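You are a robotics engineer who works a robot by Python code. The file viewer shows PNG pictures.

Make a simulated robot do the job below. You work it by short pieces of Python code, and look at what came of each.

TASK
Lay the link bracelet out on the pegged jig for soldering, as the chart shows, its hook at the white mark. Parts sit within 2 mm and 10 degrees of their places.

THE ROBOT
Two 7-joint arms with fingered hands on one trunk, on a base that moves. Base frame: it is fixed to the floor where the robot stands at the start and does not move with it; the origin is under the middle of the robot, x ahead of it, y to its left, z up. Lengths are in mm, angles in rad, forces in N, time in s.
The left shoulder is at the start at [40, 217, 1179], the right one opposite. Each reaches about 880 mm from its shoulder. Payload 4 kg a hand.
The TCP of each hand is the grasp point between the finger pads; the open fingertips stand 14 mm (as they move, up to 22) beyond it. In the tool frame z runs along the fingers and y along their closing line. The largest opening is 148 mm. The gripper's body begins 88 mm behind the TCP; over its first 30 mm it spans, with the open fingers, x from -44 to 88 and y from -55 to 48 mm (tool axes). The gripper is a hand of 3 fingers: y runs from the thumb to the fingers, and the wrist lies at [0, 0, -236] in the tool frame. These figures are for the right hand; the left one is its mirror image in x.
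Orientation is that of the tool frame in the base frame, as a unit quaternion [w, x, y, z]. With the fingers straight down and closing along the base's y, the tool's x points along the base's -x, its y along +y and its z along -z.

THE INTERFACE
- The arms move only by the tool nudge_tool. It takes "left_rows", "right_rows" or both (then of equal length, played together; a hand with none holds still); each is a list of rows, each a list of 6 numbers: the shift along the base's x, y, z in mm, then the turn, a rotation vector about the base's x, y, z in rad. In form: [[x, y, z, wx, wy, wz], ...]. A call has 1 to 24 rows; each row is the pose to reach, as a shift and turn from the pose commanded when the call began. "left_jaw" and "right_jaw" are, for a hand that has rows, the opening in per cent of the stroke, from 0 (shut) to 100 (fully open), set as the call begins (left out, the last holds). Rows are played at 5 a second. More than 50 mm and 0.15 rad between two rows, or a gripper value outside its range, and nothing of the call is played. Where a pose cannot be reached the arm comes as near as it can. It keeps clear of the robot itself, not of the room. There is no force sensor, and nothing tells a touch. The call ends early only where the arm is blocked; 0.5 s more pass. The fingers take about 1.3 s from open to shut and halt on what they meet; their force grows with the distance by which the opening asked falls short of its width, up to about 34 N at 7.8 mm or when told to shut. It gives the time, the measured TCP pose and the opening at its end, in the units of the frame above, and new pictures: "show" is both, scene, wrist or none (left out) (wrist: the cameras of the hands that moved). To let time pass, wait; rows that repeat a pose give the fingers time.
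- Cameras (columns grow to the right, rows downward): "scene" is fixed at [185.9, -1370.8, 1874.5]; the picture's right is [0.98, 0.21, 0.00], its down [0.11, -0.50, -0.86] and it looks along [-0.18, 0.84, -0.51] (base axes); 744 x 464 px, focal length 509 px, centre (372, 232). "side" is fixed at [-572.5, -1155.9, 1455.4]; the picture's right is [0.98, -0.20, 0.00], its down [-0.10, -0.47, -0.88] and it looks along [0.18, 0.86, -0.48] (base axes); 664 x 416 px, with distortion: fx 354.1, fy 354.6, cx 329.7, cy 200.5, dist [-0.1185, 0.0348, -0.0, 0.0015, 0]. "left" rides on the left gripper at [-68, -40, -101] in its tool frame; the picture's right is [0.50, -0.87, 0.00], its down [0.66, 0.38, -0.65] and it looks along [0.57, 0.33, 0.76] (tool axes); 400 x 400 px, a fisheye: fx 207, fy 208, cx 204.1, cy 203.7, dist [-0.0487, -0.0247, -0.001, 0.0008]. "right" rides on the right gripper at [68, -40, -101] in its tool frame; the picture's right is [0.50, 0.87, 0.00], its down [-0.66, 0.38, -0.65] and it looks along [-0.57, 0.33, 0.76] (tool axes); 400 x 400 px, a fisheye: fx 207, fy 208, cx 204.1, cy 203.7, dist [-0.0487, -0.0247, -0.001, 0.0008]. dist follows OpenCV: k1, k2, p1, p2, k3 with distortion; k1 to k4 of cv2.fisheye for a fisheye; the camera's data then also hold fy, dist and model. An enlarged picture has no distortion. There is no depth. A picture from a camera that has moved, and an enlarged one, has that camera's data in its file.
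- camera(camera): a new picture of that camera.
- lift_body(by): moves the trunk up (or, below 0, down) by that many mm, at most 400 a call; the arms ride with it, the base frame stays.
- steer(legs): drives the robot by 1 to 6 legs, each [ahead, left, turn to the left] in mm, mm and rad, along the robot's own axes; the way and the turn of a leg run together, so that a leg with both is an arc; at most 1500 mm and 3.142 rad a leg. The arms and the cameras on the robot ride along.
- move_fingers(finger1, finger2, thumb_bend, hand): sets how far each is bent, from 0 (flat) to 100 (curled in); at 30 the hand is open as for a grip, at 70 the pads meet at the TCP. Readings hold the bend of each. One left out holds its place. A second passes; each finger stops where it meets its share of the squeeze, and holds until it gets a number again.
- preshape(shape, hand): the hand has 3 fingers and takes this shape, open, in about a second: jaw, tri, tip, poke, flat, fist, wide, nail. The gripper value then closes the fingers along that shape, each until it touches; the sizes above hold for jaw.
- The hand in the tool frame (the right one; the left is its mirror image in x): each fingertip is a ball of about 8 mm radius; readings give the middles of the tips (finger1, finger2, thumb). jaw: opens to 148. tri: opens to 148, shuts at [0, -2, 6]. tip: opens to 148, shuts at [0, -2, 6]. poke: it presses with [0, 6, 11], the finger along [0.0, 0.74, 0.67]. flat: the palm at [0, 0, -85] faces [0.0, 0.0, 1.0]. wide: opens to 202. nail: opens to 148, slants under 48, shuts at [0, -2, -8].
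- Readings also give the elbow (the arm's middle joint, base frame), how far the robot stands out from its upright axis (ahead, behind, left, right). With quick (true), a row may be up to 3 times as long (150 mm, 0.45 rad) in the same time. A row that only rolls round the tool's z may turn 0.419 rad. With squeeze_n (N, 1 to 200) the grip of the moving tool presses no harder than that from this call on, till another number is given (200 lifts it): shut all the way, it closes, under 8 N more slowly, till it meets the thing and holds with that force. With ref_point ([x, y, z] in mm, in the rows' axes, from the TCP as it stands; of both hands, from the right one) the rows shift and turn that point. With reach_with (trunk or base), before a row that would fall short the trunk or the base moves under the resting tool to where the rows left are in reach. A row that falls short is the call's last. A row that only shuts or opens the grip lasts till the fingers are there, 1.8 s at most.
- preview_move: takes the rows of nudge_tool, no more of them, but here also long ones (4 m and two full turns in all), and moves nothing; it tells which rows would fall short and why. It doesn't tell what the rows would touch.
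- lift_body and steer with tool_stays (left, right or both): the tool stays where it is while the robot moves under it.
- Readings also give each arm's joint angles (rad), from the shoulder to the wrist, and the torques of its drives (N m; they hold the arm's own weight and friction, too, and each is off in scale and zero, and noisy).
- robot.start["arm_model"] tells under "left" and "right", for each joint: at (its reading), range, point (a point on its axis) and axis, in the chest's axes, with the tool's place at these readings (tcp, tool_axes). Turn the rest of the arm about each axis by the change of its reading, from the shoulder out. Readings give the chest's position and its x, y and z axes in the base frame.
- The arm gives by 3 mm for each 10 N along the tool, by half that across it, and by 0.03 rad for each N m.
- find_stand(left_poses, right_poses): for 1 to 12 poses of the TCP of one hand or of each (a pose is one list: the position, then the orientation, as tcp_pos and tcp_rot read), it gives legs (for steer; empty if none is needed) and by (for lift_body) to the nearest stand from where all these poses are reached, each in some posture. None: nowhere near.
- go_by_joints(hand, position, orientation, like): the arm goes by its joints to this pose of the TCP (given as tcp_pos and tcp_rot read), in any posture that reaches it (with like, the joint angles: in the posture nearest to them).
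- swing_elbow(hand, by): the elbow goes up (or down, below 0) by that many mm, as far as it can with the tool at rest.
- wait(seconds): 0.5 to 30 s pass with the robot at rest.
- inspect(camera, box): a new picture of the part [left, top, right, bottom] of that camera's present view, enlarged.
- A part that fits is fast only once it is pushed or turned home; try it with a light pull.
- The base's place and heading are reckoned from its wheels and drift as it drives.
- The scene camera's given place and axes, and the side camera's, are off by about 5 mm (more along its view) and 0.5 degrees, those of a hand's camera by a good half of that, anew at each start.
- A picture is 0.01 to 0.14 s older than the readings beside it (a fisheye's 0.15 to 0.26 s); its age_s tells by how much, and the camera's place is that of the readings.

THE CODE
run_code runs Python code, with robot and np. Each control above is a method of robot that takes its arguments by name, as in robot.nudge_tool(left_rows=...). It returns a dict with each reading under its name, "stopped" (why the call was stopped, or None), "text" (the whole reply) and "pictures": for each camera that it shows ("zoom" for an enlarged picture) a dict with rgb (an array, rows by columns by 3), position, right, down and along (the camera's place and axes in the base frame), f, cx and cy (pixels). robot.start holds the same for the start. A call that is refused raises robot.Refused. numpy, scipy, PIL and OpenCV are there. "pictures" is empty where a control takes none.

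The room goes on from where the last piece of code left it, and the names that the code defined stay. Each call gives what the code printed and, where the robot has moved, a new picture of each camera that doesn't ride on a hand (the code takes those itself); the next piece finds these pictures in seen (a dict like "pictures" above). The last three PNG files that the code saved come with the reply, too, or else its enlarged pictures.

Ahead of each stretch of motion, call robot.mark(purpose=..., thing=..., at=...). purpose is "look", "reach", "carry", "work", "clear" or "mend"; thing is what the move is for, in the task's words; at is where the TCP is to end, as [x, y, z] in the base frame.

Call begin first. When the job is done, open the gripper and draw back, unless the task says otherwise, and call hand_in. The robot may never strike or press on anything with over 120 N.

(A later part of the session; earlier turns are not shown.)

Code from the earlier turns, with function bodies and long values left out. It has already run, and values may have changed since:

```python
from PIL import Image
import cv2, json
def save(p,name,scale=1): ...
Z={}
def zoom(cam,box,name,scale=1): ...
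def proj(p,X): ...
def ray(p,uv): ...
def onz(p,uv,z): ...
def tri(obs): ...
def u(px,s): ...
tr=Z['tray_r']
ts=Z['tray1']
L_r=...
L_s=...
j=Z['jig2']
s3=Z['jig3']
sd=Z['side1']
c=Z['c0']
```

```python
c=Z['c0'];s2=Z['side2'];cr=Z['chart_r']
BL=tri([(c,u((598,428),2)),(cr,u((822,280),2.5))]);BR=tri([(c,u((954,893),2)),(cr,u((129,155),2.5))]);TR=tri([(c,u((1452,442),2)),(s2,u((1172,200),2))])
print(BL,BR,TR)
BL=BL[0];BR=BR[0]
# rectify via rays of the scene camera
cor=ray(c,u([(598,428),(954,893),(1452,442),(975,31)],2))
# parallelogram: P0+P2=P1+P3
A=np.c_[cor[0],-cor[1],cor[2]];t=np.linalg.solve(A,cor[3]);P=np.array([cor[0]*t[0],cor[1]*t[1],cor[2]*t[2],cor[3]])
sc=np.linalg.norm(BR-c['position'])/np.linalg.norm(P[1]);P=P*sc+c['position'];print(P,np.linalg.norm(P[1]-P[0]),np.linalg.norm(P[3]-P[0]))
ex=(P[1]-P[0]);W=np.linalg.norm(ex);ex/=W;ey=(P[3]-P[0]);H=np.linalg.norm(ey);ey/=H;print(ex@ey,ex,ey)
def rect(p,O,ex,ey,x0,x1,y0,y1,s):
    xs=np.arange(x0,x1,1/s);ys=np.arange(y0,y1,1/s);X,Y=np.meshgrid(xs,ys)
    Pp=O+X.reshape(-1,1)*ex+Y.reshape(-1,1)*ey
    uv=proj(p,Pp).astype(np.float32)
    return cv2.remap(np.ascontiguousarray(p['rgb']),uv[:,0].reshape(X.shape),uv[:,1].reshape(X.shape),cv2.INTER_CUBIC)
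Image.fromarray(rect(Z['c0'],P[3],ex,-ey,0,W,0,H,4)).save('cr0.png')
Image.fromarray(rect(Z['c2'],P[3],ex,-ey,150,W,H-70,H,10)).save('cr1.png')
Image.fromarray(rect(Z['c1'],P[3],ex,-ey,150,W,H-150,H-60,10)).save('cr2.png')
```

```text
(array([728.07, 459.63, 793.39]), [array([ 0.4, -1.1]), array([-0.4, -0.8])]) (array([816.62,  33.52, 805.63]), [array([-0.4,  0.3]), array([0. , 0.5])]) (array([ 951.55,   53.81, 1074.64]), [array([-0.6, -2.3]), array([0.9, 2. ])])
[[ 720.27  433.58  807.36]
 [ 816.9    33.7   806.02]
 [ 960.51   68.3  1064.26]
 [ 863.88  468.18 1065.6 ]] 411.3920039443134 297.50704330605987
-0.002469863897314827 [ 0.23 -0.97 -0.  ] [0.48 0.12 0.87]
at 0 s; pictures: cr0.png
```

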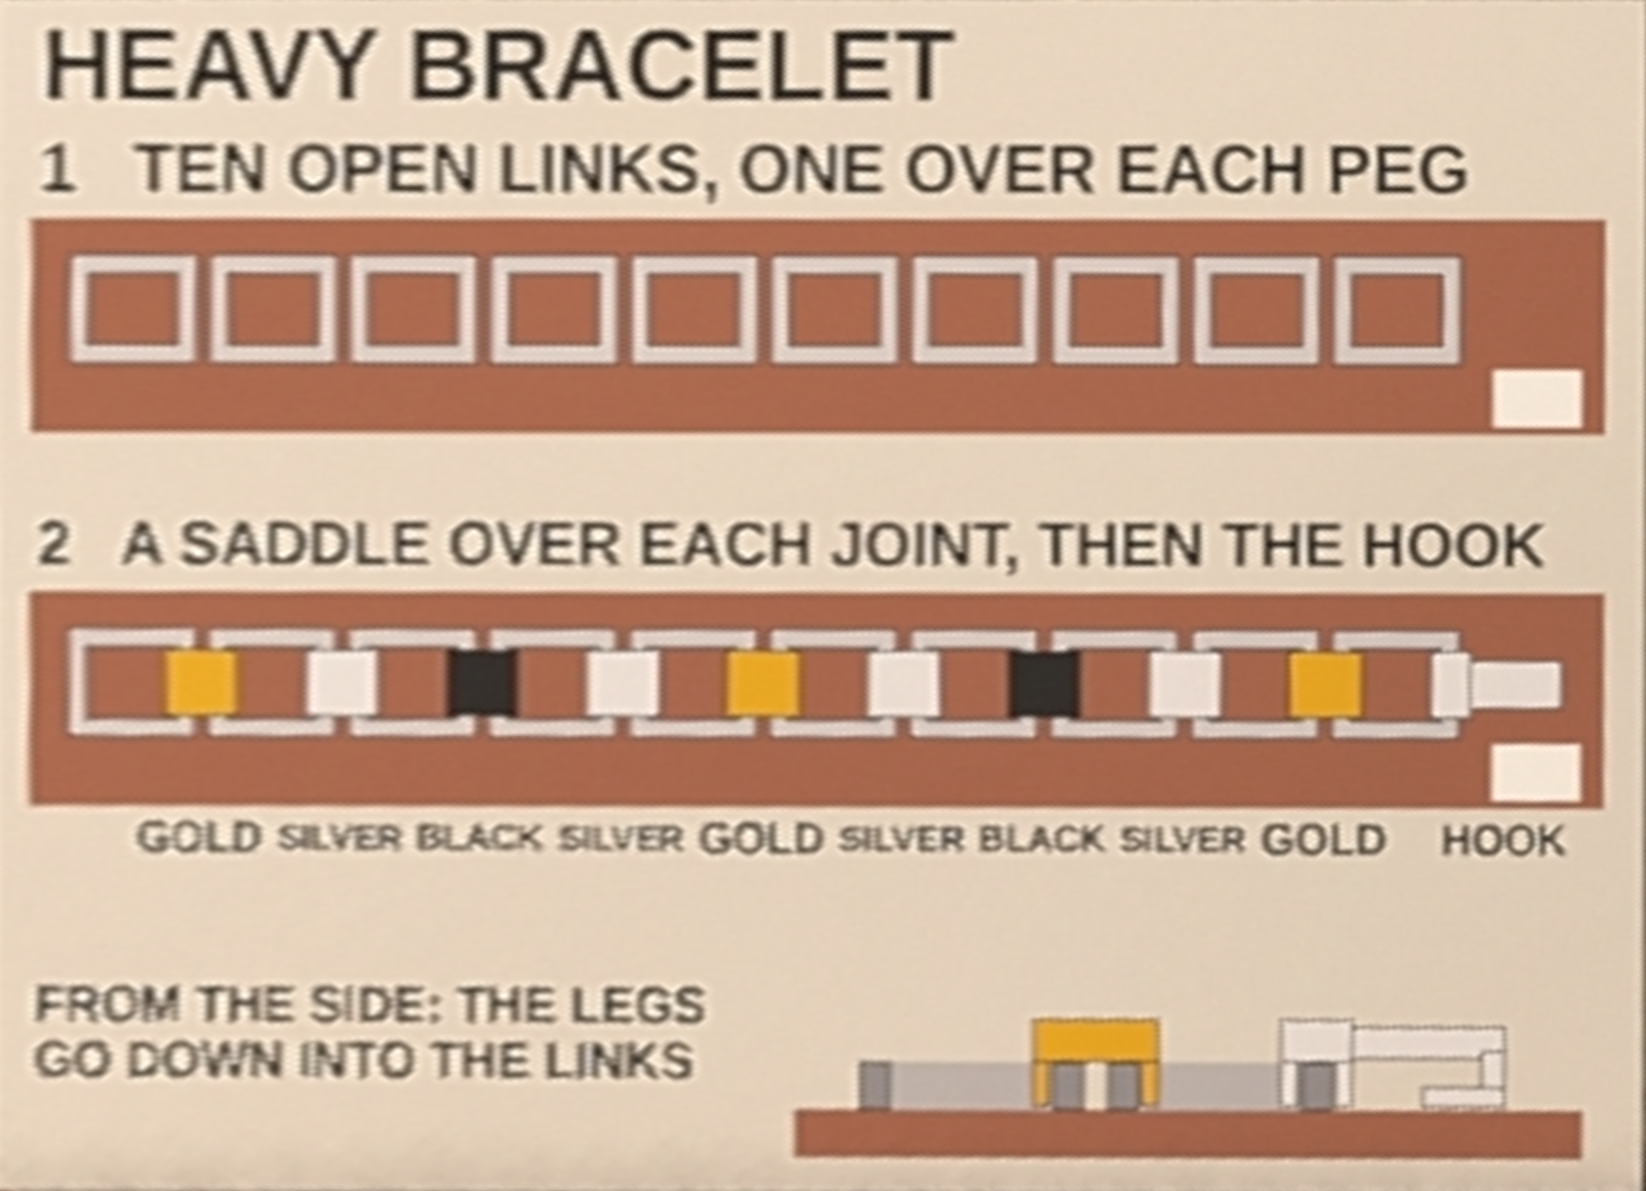

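View /workdir/runs/start0/cr1.png

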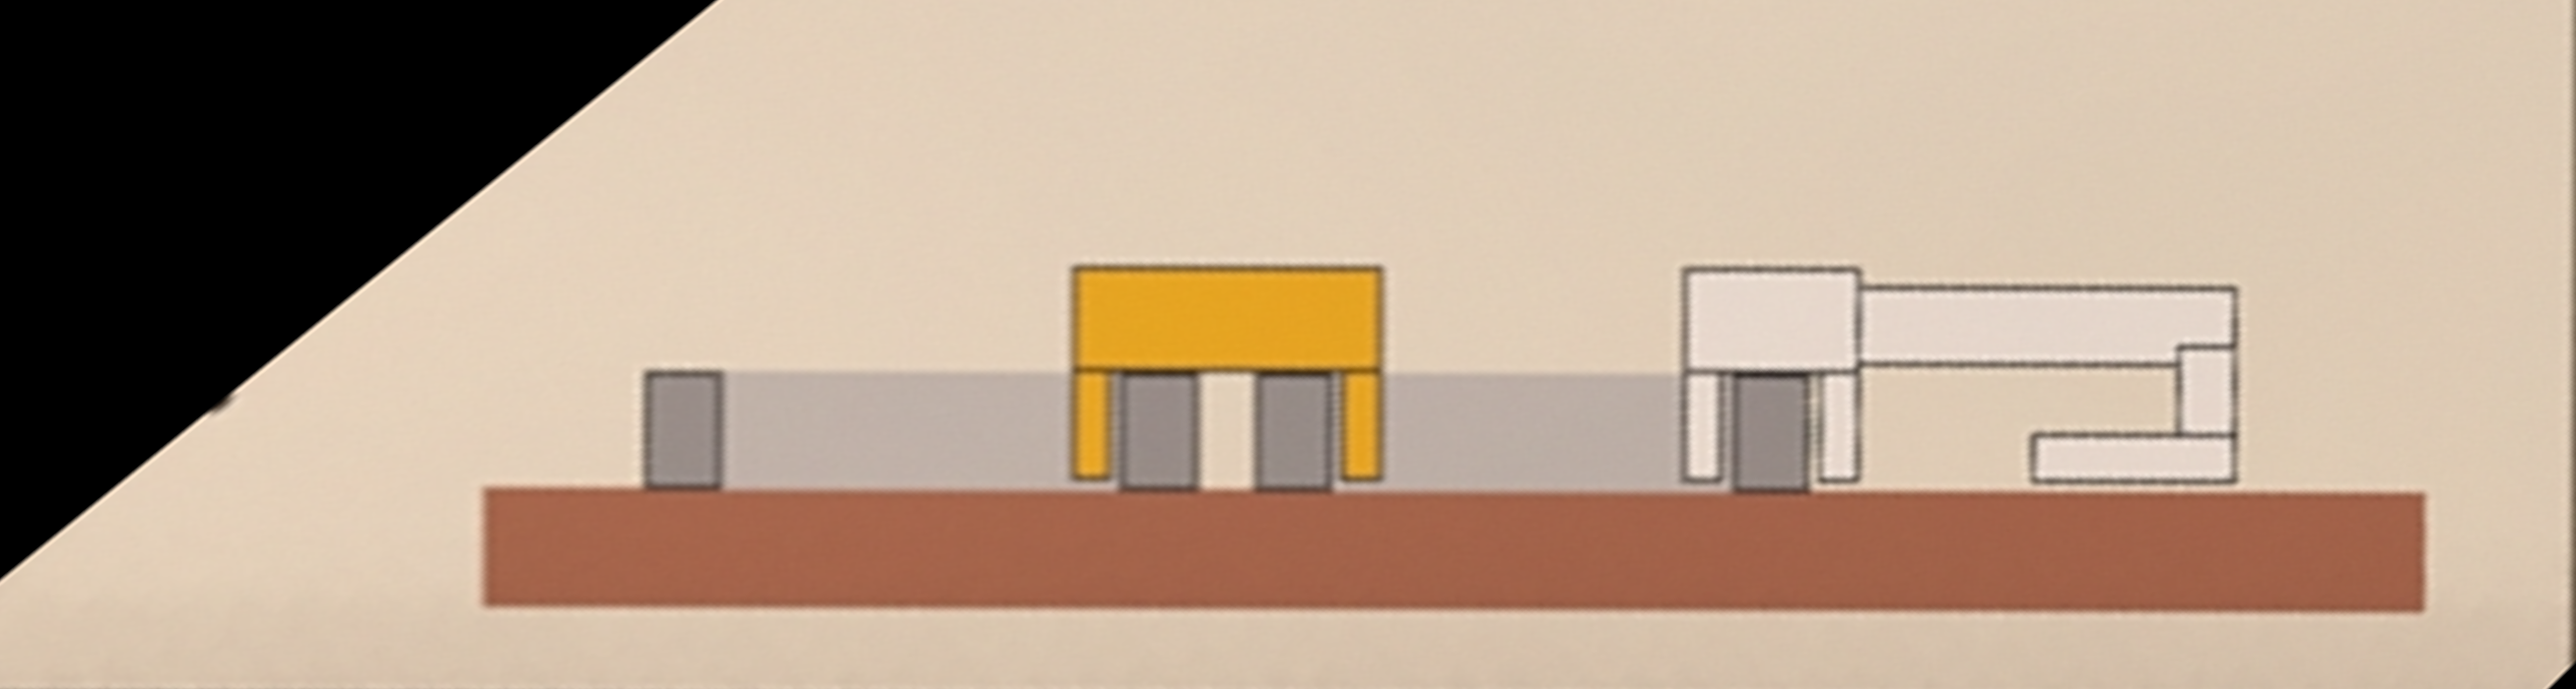

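View /workdir/runs/start0/cr2.png

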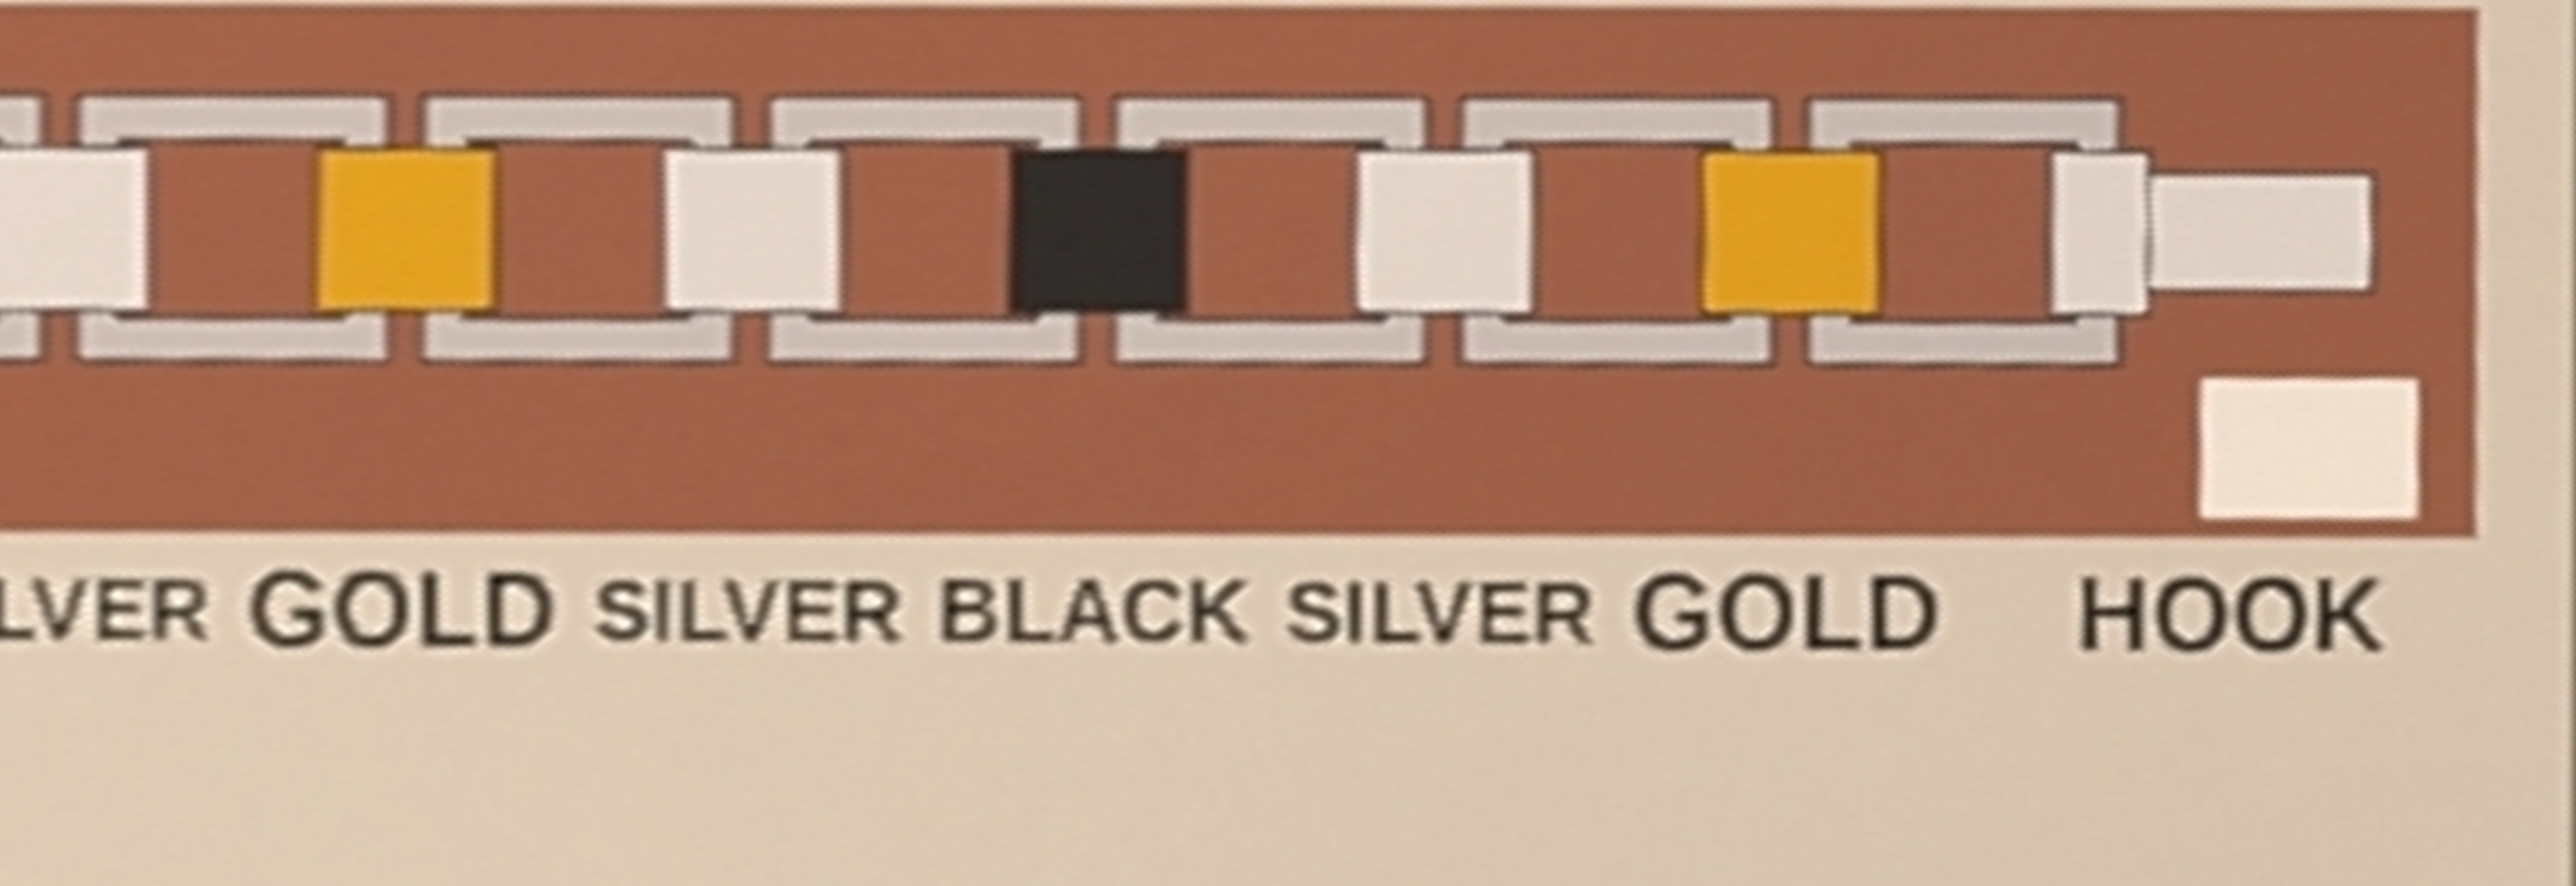

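```python
l0=robot.camera(camera='left')['pictures']['left']
print(proj(l0,[[560,460,822],[550,520,822],[520,685,822]]))
def zoomat(cam,base,X,half,name=None,scale=1):
    uv=proj(base,X)[0]
    b=[float(uv[0]-half),float(uv[1]-half),float(uv[0]+half),float(uv[1]+half)]
    r=robot.inspect(camera=cam,box=[int(round(v)) for v in b]);p=r['pictures']['zoom']
    if name: Z[name]=p; save(p,name+'.png',scale); print(name,r['text'][:40])
    return p
zoomat('left',l0,[555,485,822],11,'jz1',2)
zoomat('left',l0,[522,665,822],8,'jz2',2)
p=zoom('right',[295,112,365,182],'tip1',2)
```

```text
[[ 88.18  60.65]
 [ 73.03  81.17]
 [ 45.68 131.86]]
jz1 4.73 times; it has an f, cx and cy of it
jz2 7.17 times; it has an f, cx and cy of it
tip1 2.56 times; it has an f, cx and cy of its own (400, 400, 3)
at 0 s; pictures: jz1.png, jz2.png, tip1.png
```

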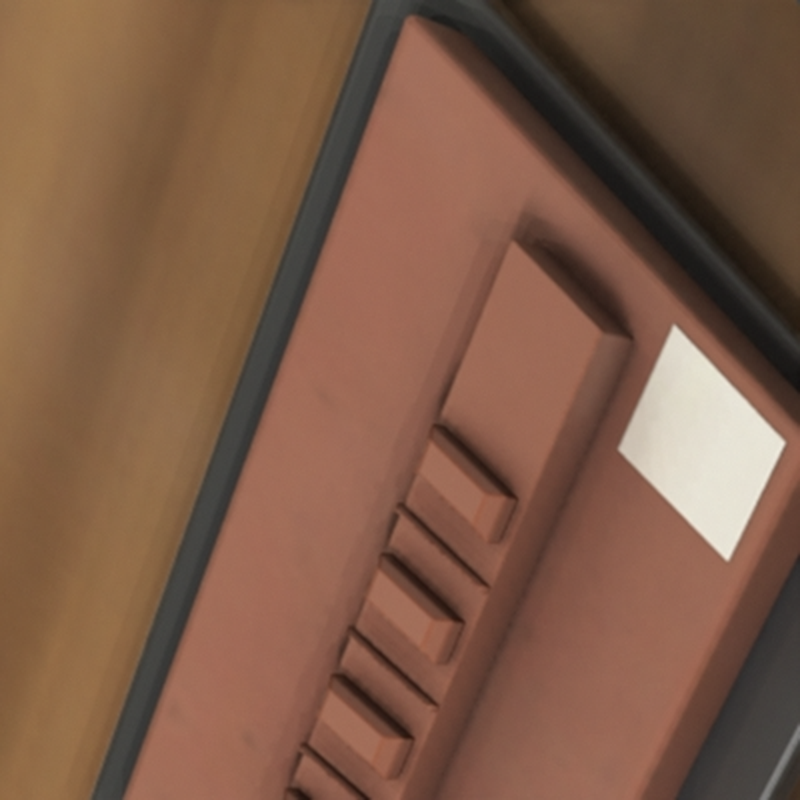

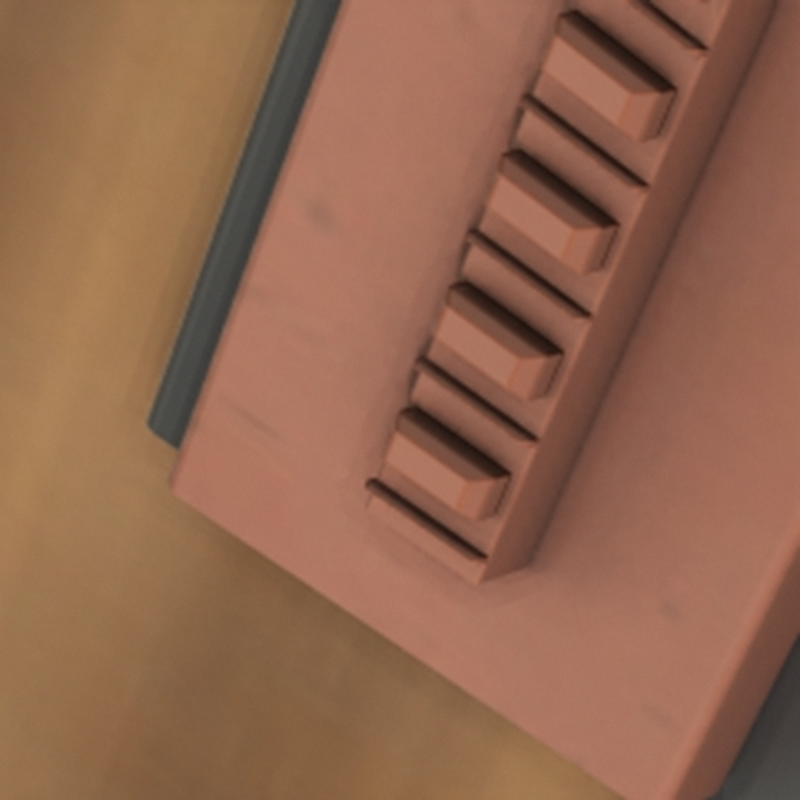

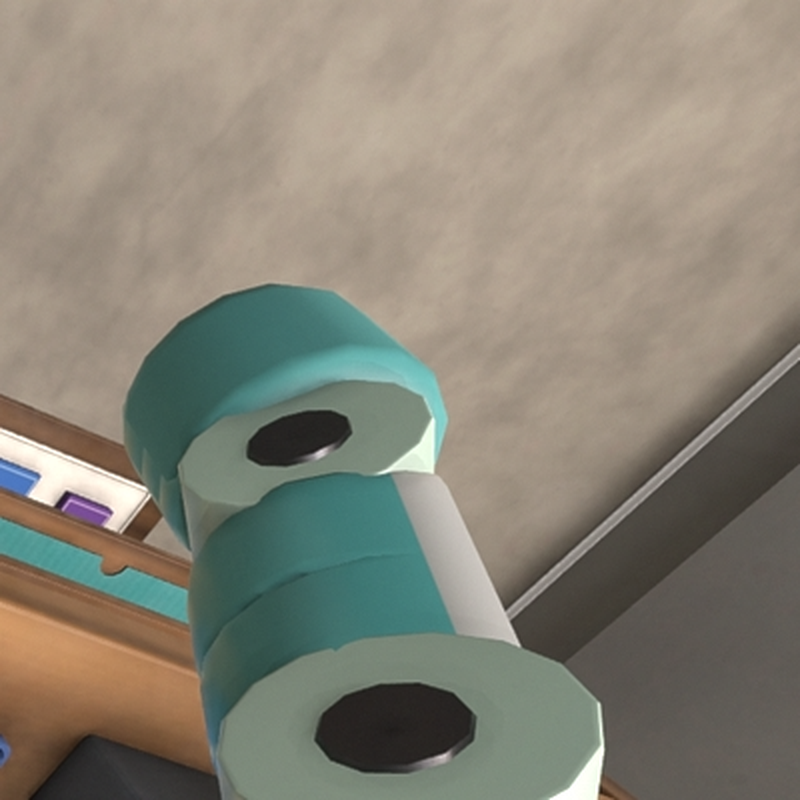

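```python
p=zoom('left',[184,240,224,280],'tip2',2)
r=robot.inspect(camera='side',box=[530,115,562,142]);save(r['pictures']['zoom'],'tip3.png',1.5)
r0=robot.camera(camera='right')['pictures']['right']
print('table front top edge',onz(r0,u([(343,230),(600,320)],2),797), onz(l0,u([(540,15),(200,290)],2),797))
p=zoom('left',[95,0,200,75],'box_l',2)
```

```text
tip2 7.21 times; it has an f, cx and cy of its own (400, 400, 3)
table front top edge [[500.49 -87.18 797.  ]
 [443.57 187.64 797.  ]] [[473.73  67.47 797.  ]
 [371.74 586.04 797.  ]]
box_l 0.91 times; it has an f, cx and cy of its own (400, 400, 3)
at 0 s; pictures: tip2.png, tip3.png, box_l.png
```

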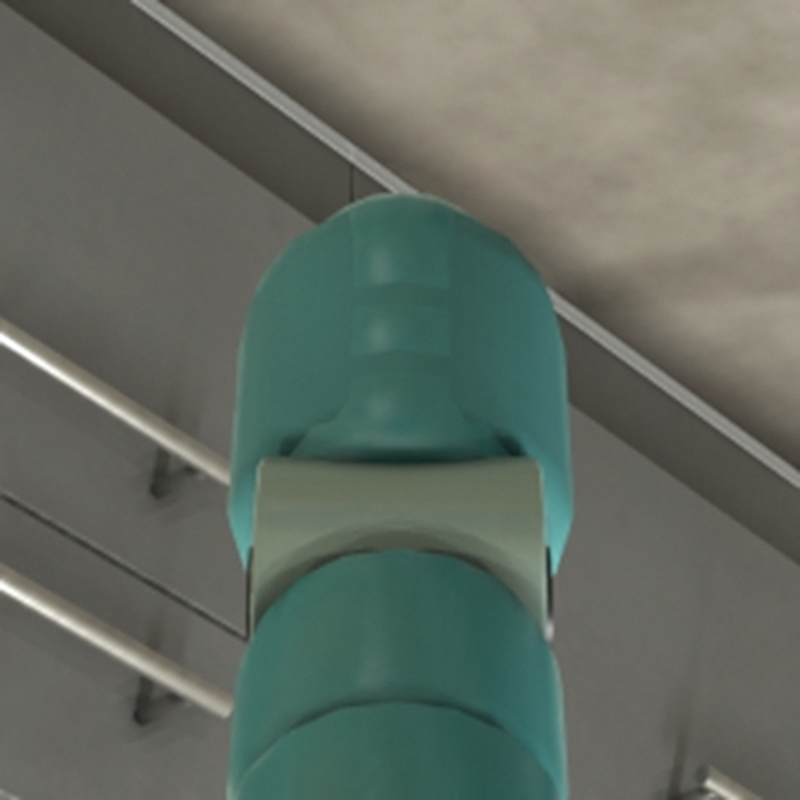

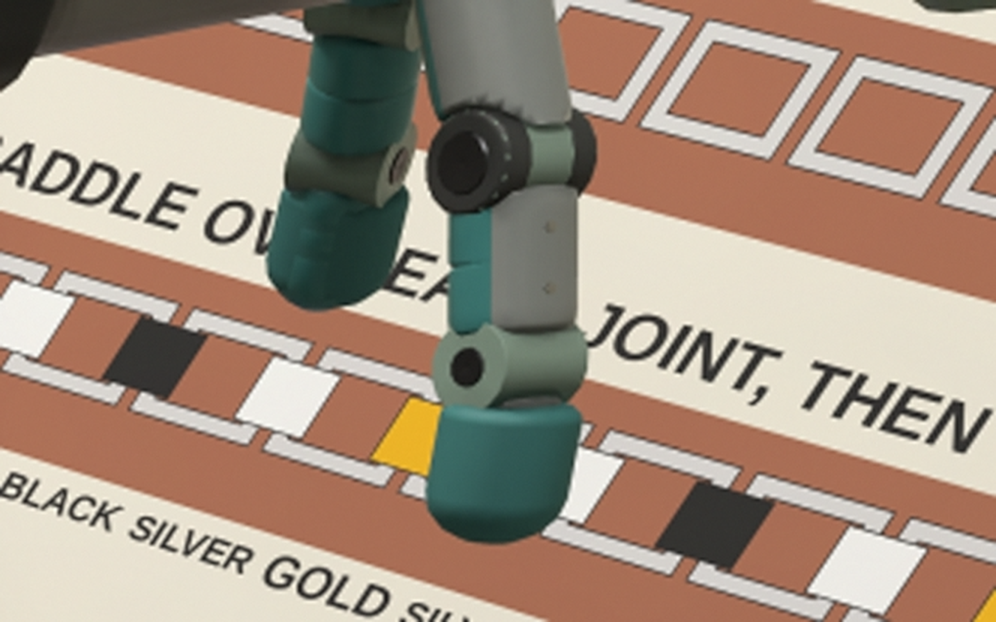

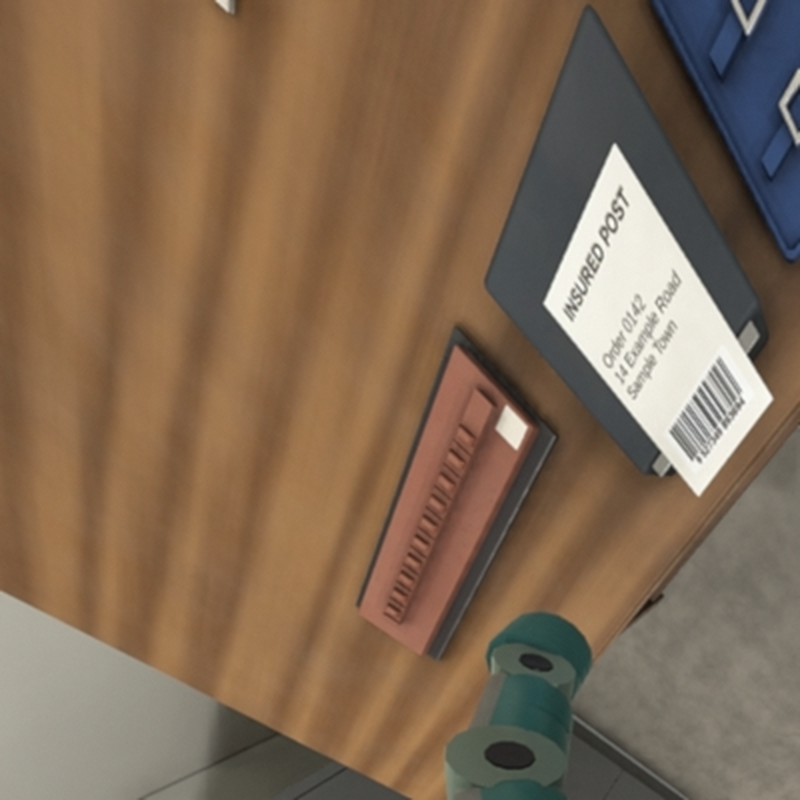

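```python
from scipy.spatial.transform import Rotation as Ro
from scipy.optimize import least_squares
def q2R(q): return Ro.from_quat([q[1],q[2],q[3],q[0]]).as_matrix()
def R2q(R):
    q=Ro.from_matrix(R).as_quat();return [float(q[3]),float(q[0]),float(q[1]),float(q[2])]
Rz=lambda a:Ro.from_rotvec([0,0,a]).as_matrix()
R0=np.diag([-1.,1,-1])
def RB(a_deg): return Rz(np.radians(120+a_deg))@R0
poses=[[692,26,825],[575,9,820],[545,192,820],[663,212,825],[522,672,835],[560,460,835],[545,192,920],[522,672,920],[692,26,920]]
r=robot.find_stand(left_poses=[list(map(float,p))+R2q(RB(10)) for p in poses]);print(r['text'])
AM=robot.start['arm_model']['left']
def FK(q,AM=AM):
    R=np.eye(3);t=np.zeros(3);pts=[]
    for i in range(7):
        a=np.array(AM['axis'][i]);p=np.array(AM['point'][i]);pts.append(R@p+t)
        Ri=Ro.from_rotvec(a/np.linalg.norm(a)*(q[i]-AM['at'][i])).as_matrix()
        t=R@(p-Ri@p)+t;R=R@Ri
    return R@np.array(AM['tcp'])+t,R@np.array(AM['tool_axes']).T,np.array(pts)
def IK(P,R,chest,q0):
    lo,hi=np.array(AM['range']).T
    def f(q):
        p,Rr,_=FK(q);return np.r_[p+chest-P,300*Ro.from_matrix(Rr@R.T).as_rotvec(),1.0*(q-q0)]
    s=least_squares(f,np.clip(q0,lo+.01,hi-.01),bounds=(lo,hi));return s.x,np.linalg.norm(s.fun[:6])
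for ch in ([135,50,1178],[135,50,1078]):
    q=np.array(AM['at']);q[6]+=2.25
    for P in poses:
        qq,e=IK(np.array(P,float),RB(10),np.array(ch,float),q);print(P,qq,round(e,1),FK(qq)[2][3]+ch)
```

```text
legs: [[150.0, 75.0, 0.0], [0.0, 0.0, -0.262]]
by: 0.0
[692, 26, 825] [ 1.26  0.03 -1.4   1.07 -2.52  1.89  1.1 ] 0.0 [ 520.75  246.35 1074.2 ]
[575, 9, 820] [ 1.15  0.12 -1.41  1.6  -2.69  2.08  1.42] 0.0 [ 507.18  279.3  1036.03]
[545, 192, 820] [ 1.08  0.62 -1.35  2.01 -2.64  2.05  1.34] 0.0 [ 451.13  454.65 1039.9 ]
[663, 212, 825] [ 1.2   0.53 -1.36  1.53 -2.51  1.92  1.04] 0.0 [ 480.96  423.83 1067.42]
[522, 672, 835] [ 1.23  1.39 -1.53  1.31 -2.    1.52  0.17] 0.0 [ 259.29  619.37 1150.03]
[560, 460, 835] [ 1.17  1.2  -1.41  1.81 -2.27  1.68  0.81] 0.0 [ 320.62  594.41 1122.56]
[545, 192, 920] [ 1.29  0.63 -1.28  2.09 -2.51  2.23  1.32] 0.0 [ 472.89  456.37 1101.34]
[522, 672, 920] [ 1.46  1.44 -1.52  1.37 -2.15  1.83  0.06] 0.0 [ 247.39  623.29 1172.68]
[692, 26, 920] [ 1.43  0.05 -1.38  1.15 -2.47  2.06  1.08] 0.0 [ 533.59  255.03 1133.18]
[692, 26, 825] [ 1.43  0.05 -1.38  1.15 -2.46  2.07  1.07] 0.0 [ 534.    255.15 1036.5 ]
[575, 9, 820] [ 1.34  0.12 -1.35  1.67 -2.58  2.23  1.41] 0.0 [ 528.31  279.33 1002.88]
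[545, 192, 820] [ 1.29  0.63 -1.28  2.09 -2.51  2.23  1.32] 0.0 [ 472.89  456.37 1001.34]
[663, 212, 825] [ 1.39  0.55 -1.35  1.6  -2.44  2.1   1.  ] 0.0 [ 492.85  431.24 1028.51]
[522, 672, 835] [ 1.5   1.44 -1.52  1.38 -2.18  1.89  0.03] 0.0 [ 246.88  623.44 1075.81]
[560, 460, 835] [ 1.41  1.23 -1.4   1.87 -2.26  1.97  0.69] 0.0 [ 318.3   599.82 1061.28]
[545, 192, 920] [ 1.51  0.61 -1.22  2.06 -2.36  2.38  1.26] 0.0 [ 485.6   451.47 1070.9 ]
[522, 672, 920] [ 1.74  1.42 -1.53  1.34 -2.4   2.24 -0.18] 0.0 [ 253.76  621.52 1095.93]
[692, 26, 920] [ 1.62  0.04 -1.38  1.12 -2.39  2.21  0.99] 0.0 [ 535.63  251.41 1102.85]
at 0 s; pictures: scene, side
```

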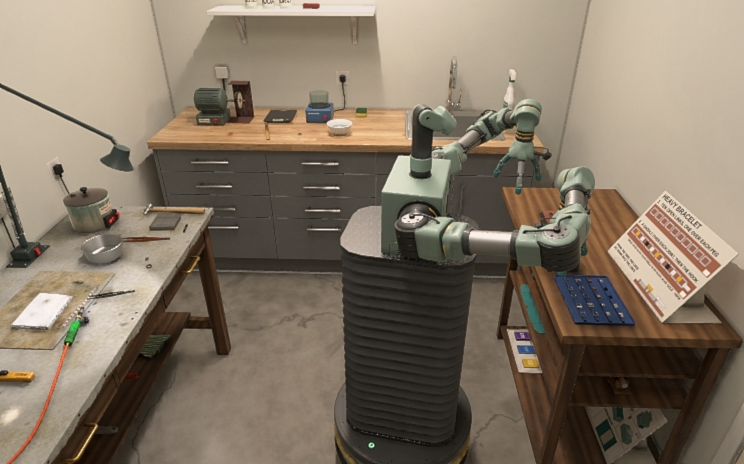

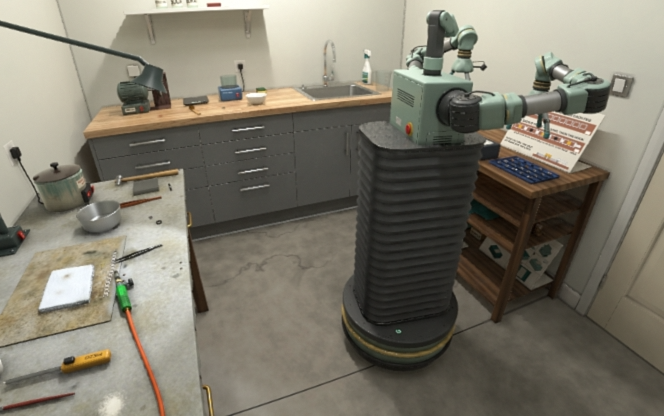

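```python
robot.mark(purpose='reach',thing='first link on the tray',at=[548,192,900])
r=robot.steer(legs=[[48,92,-0.55]]);print(r['text']);last=r
l1=robot.camera(camera='left')['pictures']['left'];save(l1,'l.png',2)
```

```text
time: 2.1
left_tcp_pos: [513.8, 167.6, 1130.3]
left_tcp_rot: [-0.002, 0.271, 0.963, 0.0]
left_finger_gap: 147.8
left_shape: jaw
left_bend: [30.0, 30.0, 30.0]
left_fingertips: [[-70.8, 41.2, 6.2], [70.8, 40.6, 5.7], [-0.6, -82.0, 6.2]]
left_joint angles: [1.89, 1.124, -1.232, 2.203, -2.115, 2.592, -1.419]
left_joint torques: [9.79, -2.76, 4.77, -3.33, -0.17, -0.02, -0.22]
left_elbow: [530.3, 419.9, 1245.7]
right_tcp_pos: [428.0, -201.8, 1061.4]
right_tcp_rot: [0.0, 0.273, 0.962, 0.001]
right_finger_gap: 147.8
right_shape: jaw
right_bend: [30.0, 30.0, 30.0]
right_fingertips: [[71.4, 41.4, 6.4], [-71.5, 41.0, 6.5], [0.6, -81.4, 5.7]]
right_joint angles: [1.77, 0.365, -1.445, 1.794, -2.079, 2.128, 2.297]
right_joint torques: [17.24, -1.47, 5.87, -0.69, -0.16, -0.1, -0.16]
right_elbow: [231.2, -395.8, 1251.6]
trunk travel left (down, up): [-350.0, 156.0]
robot x, y, heading: [72.1, 75.4, -0.546]
stands out: [531.0, 276.0, 606.0, 378.0]
chest position: [75.6, 73.1, 1178.5]
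chest axes: [[0.8528, -0.5222, -0.0035], [0.5222, 0.8528, -0.0009], [0.0035, -0.0011, 1.0]]
at 2 s; pictures: scene, side, l.png
```

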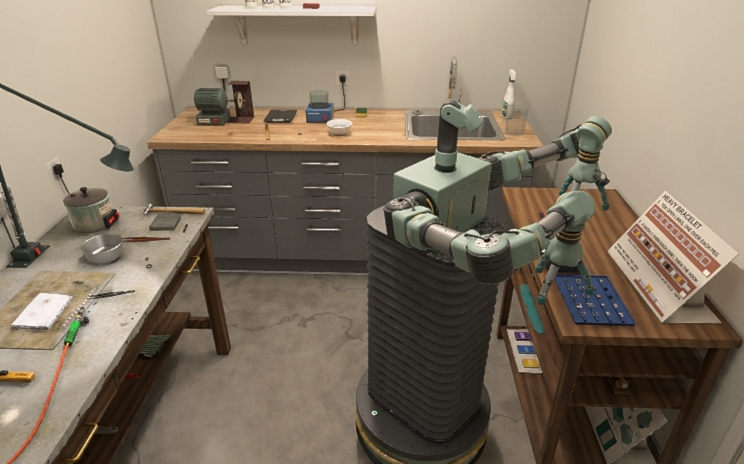

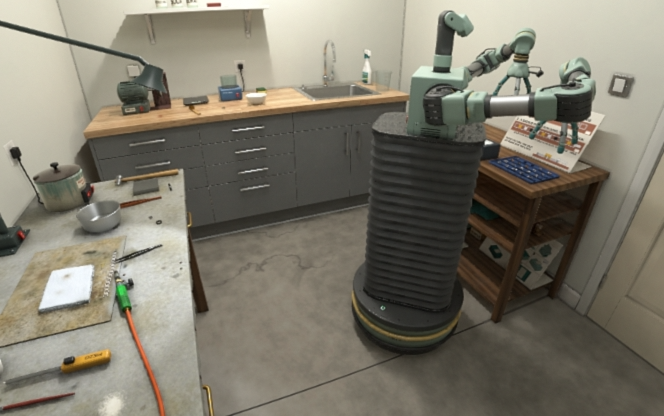

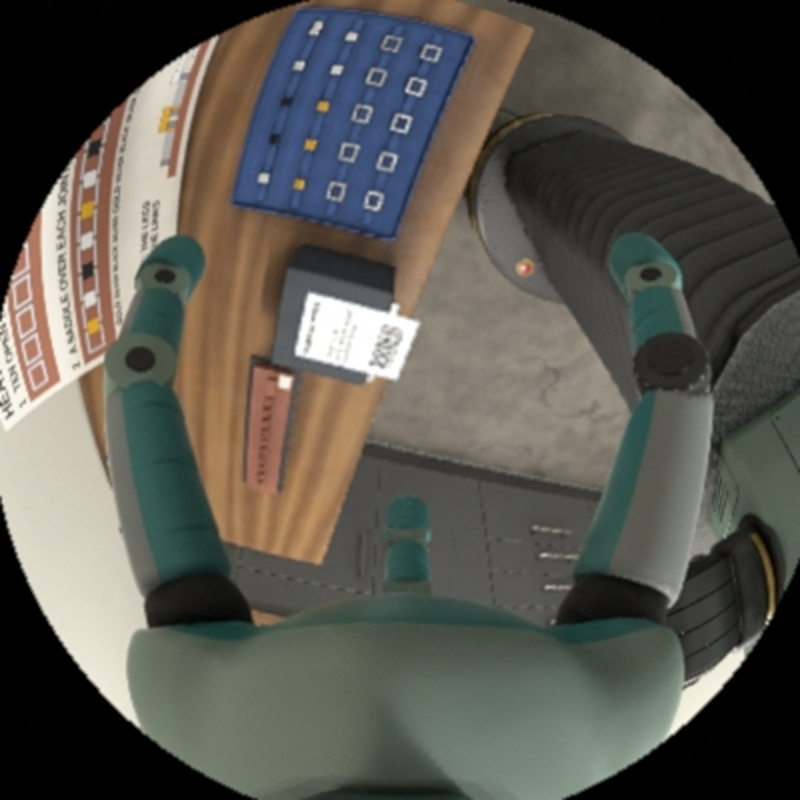

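```python
p=zoom('left',[115,2,240,122],'trayL1',2.5)
p=zoom('left',[132,118,212,198],'boxL1',2)
p=zoom('left',[102,178,170,248],'jigL1',2.5)
```

```text
trayL1 0.78 times; it has an f, cx and cy of its own (400, 400, 3)
boxL1 4.40 times; it has an f, cx and cy of its own (400, 400, 3)
jigL1 4.94 times; it has an f, cx and cy of its own (400, 400, 3)
at 2 s; pictures: trayL1.png, boxL1.png, jigL1.png
```

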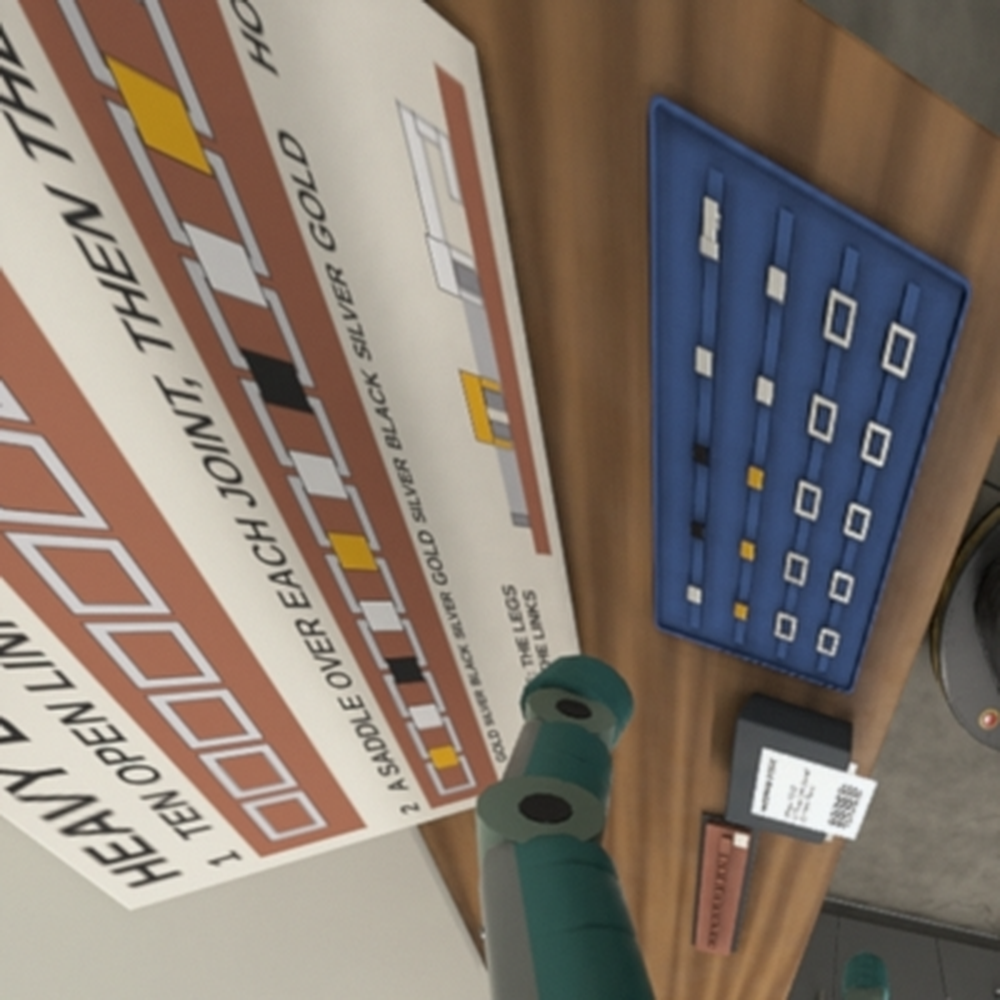

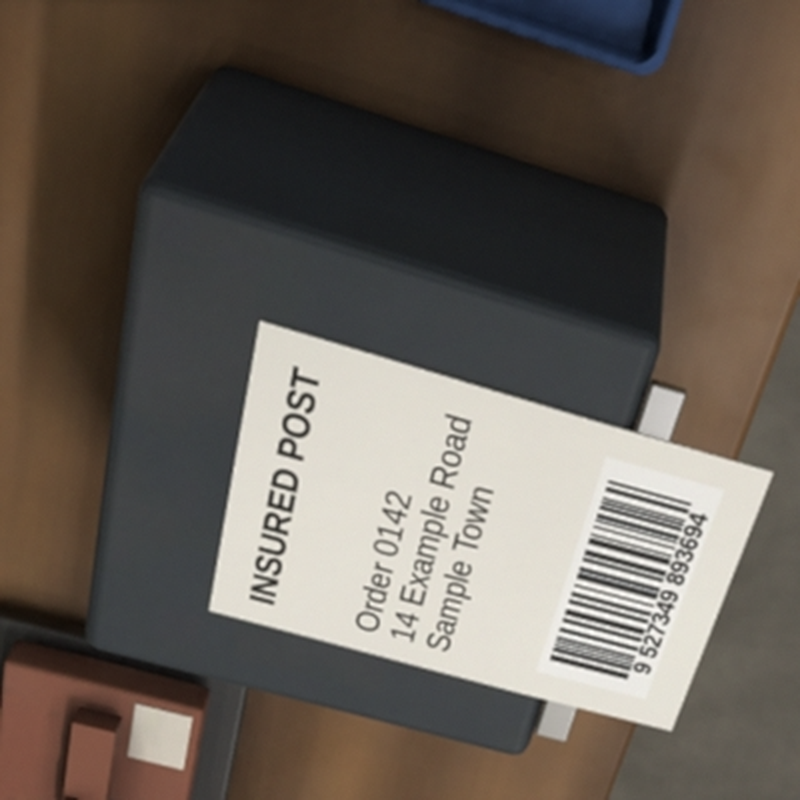

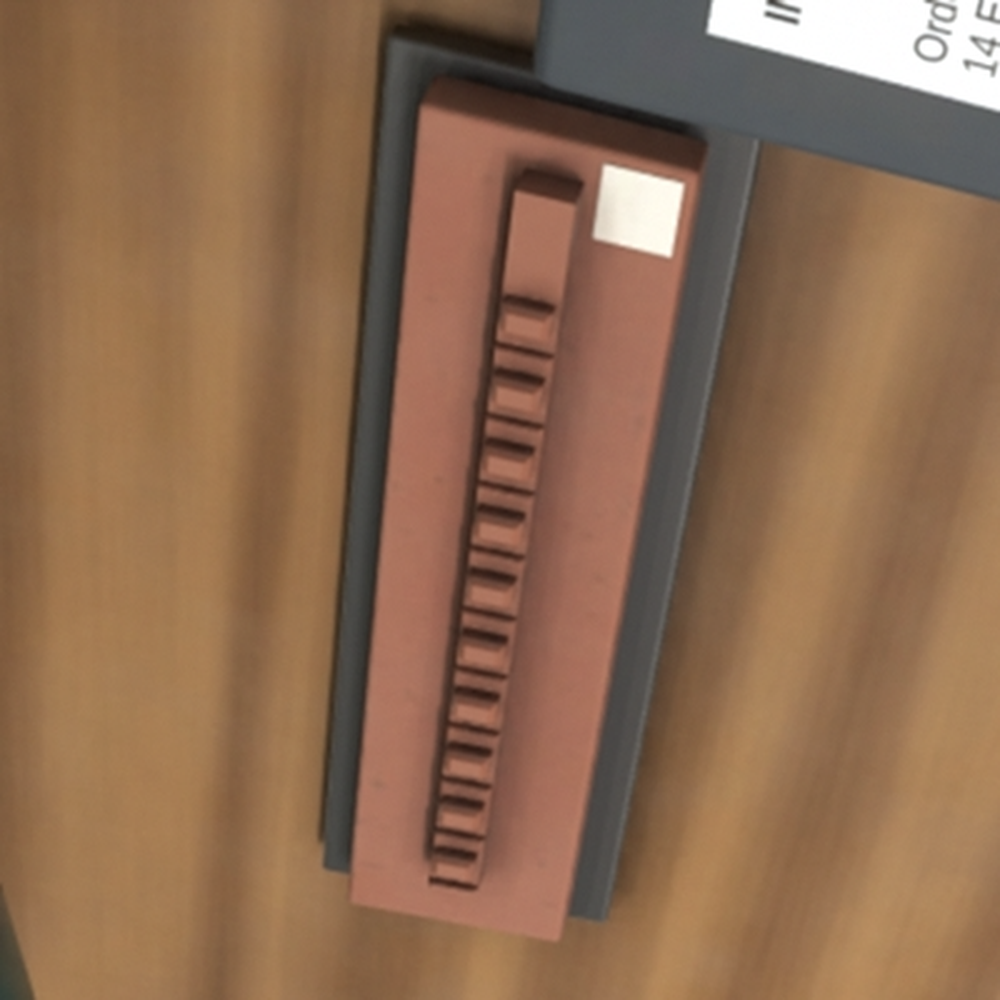

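```python
b1=Z['boxL1'];b0=Z['box_l'];j1=Z['jigL1'];jz1=Z['jz1'];jz2=Z['jz2'];t1=Z['trayL1']
for n,a,b in [('box RR',(143,190),(588,8)),('box RL',(88,638),(486,287)),('box FL',(522,753),(648,472)),('label1',(260,321),(615,144)),('label2',(209,609),(543,302)),('label3',(773,472),(773,398)),('label4',(672,731),(698,494))]:
    print(n,tri([(b1,u(a,2)),(b0,u(b,2))]))
for n,a,b in [('mark',(603,164),(675,324)),('mark',(685,182),(786,443)),('mark',(671,258),(728,562)),('mark',(593,238),(618,450)),('rail end',(515,189),(514,240)),('rail end',(577,203),(603,334)),('peg1',(524,326),(455,492))]:
    print(n,tri([(j1,u(a,2.5)),(jz1,u(b,2))]))
for n,a,b in [('corner',(351,903),(172,493)),('peg10',(453,867),(430,478))]:
    print(n,tri([(j1,u(a,2.5)),(jz2,u(b,2))]))
LL=[[(899,351),(876,443),(857,521),(841,586),(828,642)],[(839,318),(822,418),(808,500),(796,568),(786,627)],[(776,283),(764,389),(755,477),(747,549),(740,610)],[(709,245),(704,360),(701,454),(697,529),(694,594)]]
for a,b in zip(L_r,LL):
    for x,y in zip(a,b): print(tri([(tr,u(x,2.5)),(t1,u(y,2.5))]))
```

```text
box RR (array([585.74, 275.21, 870.07]), [array([-1. ,  0.3]), array([0.5, 0.4])])
box RL (array([565.81, 389.08, 866.89]), [array([-1.2,  0.6]), array([0.7, 0.3])])
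box FL (array([460.5 , 366.38, 872.17]), [array([ 0.6, -0.2]), array([-0.3, -0.1])])
label1 (array([556.27, 289.57, 872.33]), [array([-1.7,  0.6]), array([0.8, 0.5])])
label2 (array([543.29, 363.51, 872.46]), [array([-2.1,  0.9]), array([1. , 0.5])])
label3 (array([445.15, 269.14, 872.39]), [array([-1.7,  0.4]), array([0.6, 0.3])])
label4 (array([432.36, 342.36, 873.99]), [array([-2. ,  0.6]), array([0.7, 0.3])])
mark (array([549.92, 444.19, 817.35]), [array([-1.1,  0.5]), array([2.4, 0.9])])
mark (array([534.29, 441.5 , 816.74]), [array([-1.6,  0.8]), array([3.6, 1.3])])
mark (array([530.65, 460.85, 817.55]), [array([-1.2,  0.6]), array([2.6, 0.8])])
mark (array([546.32, 463.77, 817.22]), [array([-1.3,  0.7]), array([3., 1.])])
rail end (array([563.53, 453.14, 823.93]), [array([-1.3,  0.6]), array([3. , 1.1])])
rail end (array([551.87, 451.1 , 823.71]), [array([-1.7,  0.8]), array([3.9, 1.4])])
peg1 (array([552.16, 484.1 , 827.24]), [array([-1.1,  0.6]), array([2.7, 0.8])])
corner (array([537.63, 710.29, 816.16]), [array([-0.4,  0.3]), array([1.7, 0.1])])
peg10 (array([519.01, 670.39, 825.34]), [array([-1.1,  0.8]), array([4.3, 0.3])])
(array([570.35,  16.67, 816.2 ]), [array([ 0.8, -0.2]), array([-0.1, -0.6])])
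(array([562.51,  60.3 , 816.69]), [array([-0.2,  0.1]), array([0. , 0.1])])
(array([554.73, 104.12, 817.52]), [array([-0.3,  0.1]), array([0. , 0.1])])
(array([546.87, 147.88, 817.42]), [array([-0.8,  0.2]), array([0.1, 0.3])])
(array([538.79, 191.19, 818.49]), [array([-0.5,  0.1]), array([0.1, 0.2])])
(array([610.01,  23.61, 815.84]), [array([ 0.6, -0.1]), array([-0.1, -0.5])])
(array([601.66,  67.33, 816.75]), [array([ 0.4, -0.1]), array([-0.1, -0.3])])
(array([593.42, 110.83, 817.37]), [array([ 0.4, -0. ]), array([-0.1, -0.2])])
(array([585.25, 154.2 , 818.35]), [array([-0.2,  0.1]), array([0. , 0.1])])
(array([577.11, 198.  , 818.46]), [array([0. , 0.1]), array([-0., -0.])])
(array([648.75,  30.39, 818.83]), [array([ 1.1, -0.3]), array([-0.3, -1.1])])
(array([640.6 ,  74.19, 819.56]), [array([ 0.3, -0. ]), array([-0.1, -0.3])])
(array([632.22, 117.73, 820.44]), [array([ 0.4, -0.1]), array([-0.1, -0.3])])
(array([624.13, 161.1 , 820.93]), [array([-0.1,  0.1]), array([0., 0.])])
(array([616.33, 204.58, 821.1 ]), [array([-0.5,  0.1]), array([0.1, 0.2])])
(array([688.21,  35.91, 818.31]), [array([ 2. , -0.7]), array([-0.7, -2.3])])
(array([678.73,  80.75, 820.58]), [array([ 0.7, -0.2]), array([-0.3, -0.7])])
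(array([670.13, 124.31, 821.01]), [array([ 1. , -0.2]), array([-0.3, -0.7])])
(array([662.34, 167.47, 821.31]), [array([ 0.3, -0. ]), array([-0.1, -0.2])])
(array([654.23, 211.33, 821.88]), [array([0.1, 0. ]), array([-0. , -0.1])])
at 2 s; pictures: none, as the robot has not moved
```

```python
S={'last':last}
def pose(r=None):
    r=r or S['last'];return np.array(r['left_tcp_pos'],float),q2R(r['left_tcp_rot'])
S['P'],S['R']=pose()
LOG=[]
def play(Ps,Rs=None,**kw):
    rows=[]
    for i,P in enumerate(Ps):
        R=S['R'] if Rs is None else Rs[i]
        rows.append([float(v) for v in np.r_[np.array(P)-S['P'],Ro.from_matrix(R@S['R'].T).as_rotvec()]])
    r=robot.nudge_tool(left_rows=rows,**kw)
    S['P']=np.array(Ps[-1],float)
    if Rs is not None: S['R']=Rs[-1]
    S['last']=r;p,R=pose(r)
    LOG.append((S['P'].copy(),S['R'].copy(),r))
    print('t',r['time'],'stopped',r['stopped'],'tcp',p,'err',p-S['P'],'rot err deg',np.degrees(Ro.from_matrix(R@S['R'].T).as_rotvec()))
    return r
def trap(n,a=0.25):
    t=(np.arange(n)+0.5)/n;v=np.minimum(1,np.minimum(t,1-t)/a);s=np.cumsum(v);return s/s[-1]
def line(P,R=None,n=None,step=30):
    P=np.array(P,float);R=S['R'] if R is None else R
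    w=Ro.from_matrix(R@S['R'].T).as_rotvec();d=np.linalg.norm(P-S['P'])
    n=n or int(max(2,np.ceil(d/step*1.35),np.ceil(np.linalg.norm(w)/0.14*1.35)))
    s=trap(n,0.25 if n<22 else 0.12)
    return [S['P']+(P-S['P'])*k for k in s],[Ro.from_rotvec(w*k).as_matrix()@S['R'] for k in s]
def dirs(a): 
    a=np.radians(a);return np.array([np.cos(a),np.sin(a),0]),np.array([-np.sin(a),np.cos(a),0])
ex_t,d_t=dirs(10.4)
tgt=np.array([554.7,104.1,885])-9.3*d_t
Ps,Rs=line(tgt,RB(10.4),24)
rows=[[float(v) for v in np.r_[P-S['P'],Ro.from_matrix(R@S['R'].T).as_rotvec()]] for P,R in zip(Ps,Rs)]
print(np.abs(np.diff(np.array(rows),axis=0)).max(0),rows[-1])
pv=robot.preview_move(left_rows=rows);print(pv['text'])
```

```text
[ 2.02  3.44 11.61  0.    0.    0.13] [42.57882805083034, -72.6472146785645, -245.29999999999995, 0.00519112108680094, -0.0023986346892059204, 2.824539803682054]
every row is in reach
left fingertips at the last pose, as now bent (base frame): [[478.0, 122.0, 880.0], [569.0, 14.0, 880.0], [617.0, 147.0, 880.0]]
at 2 s; pictures: scene, side
```

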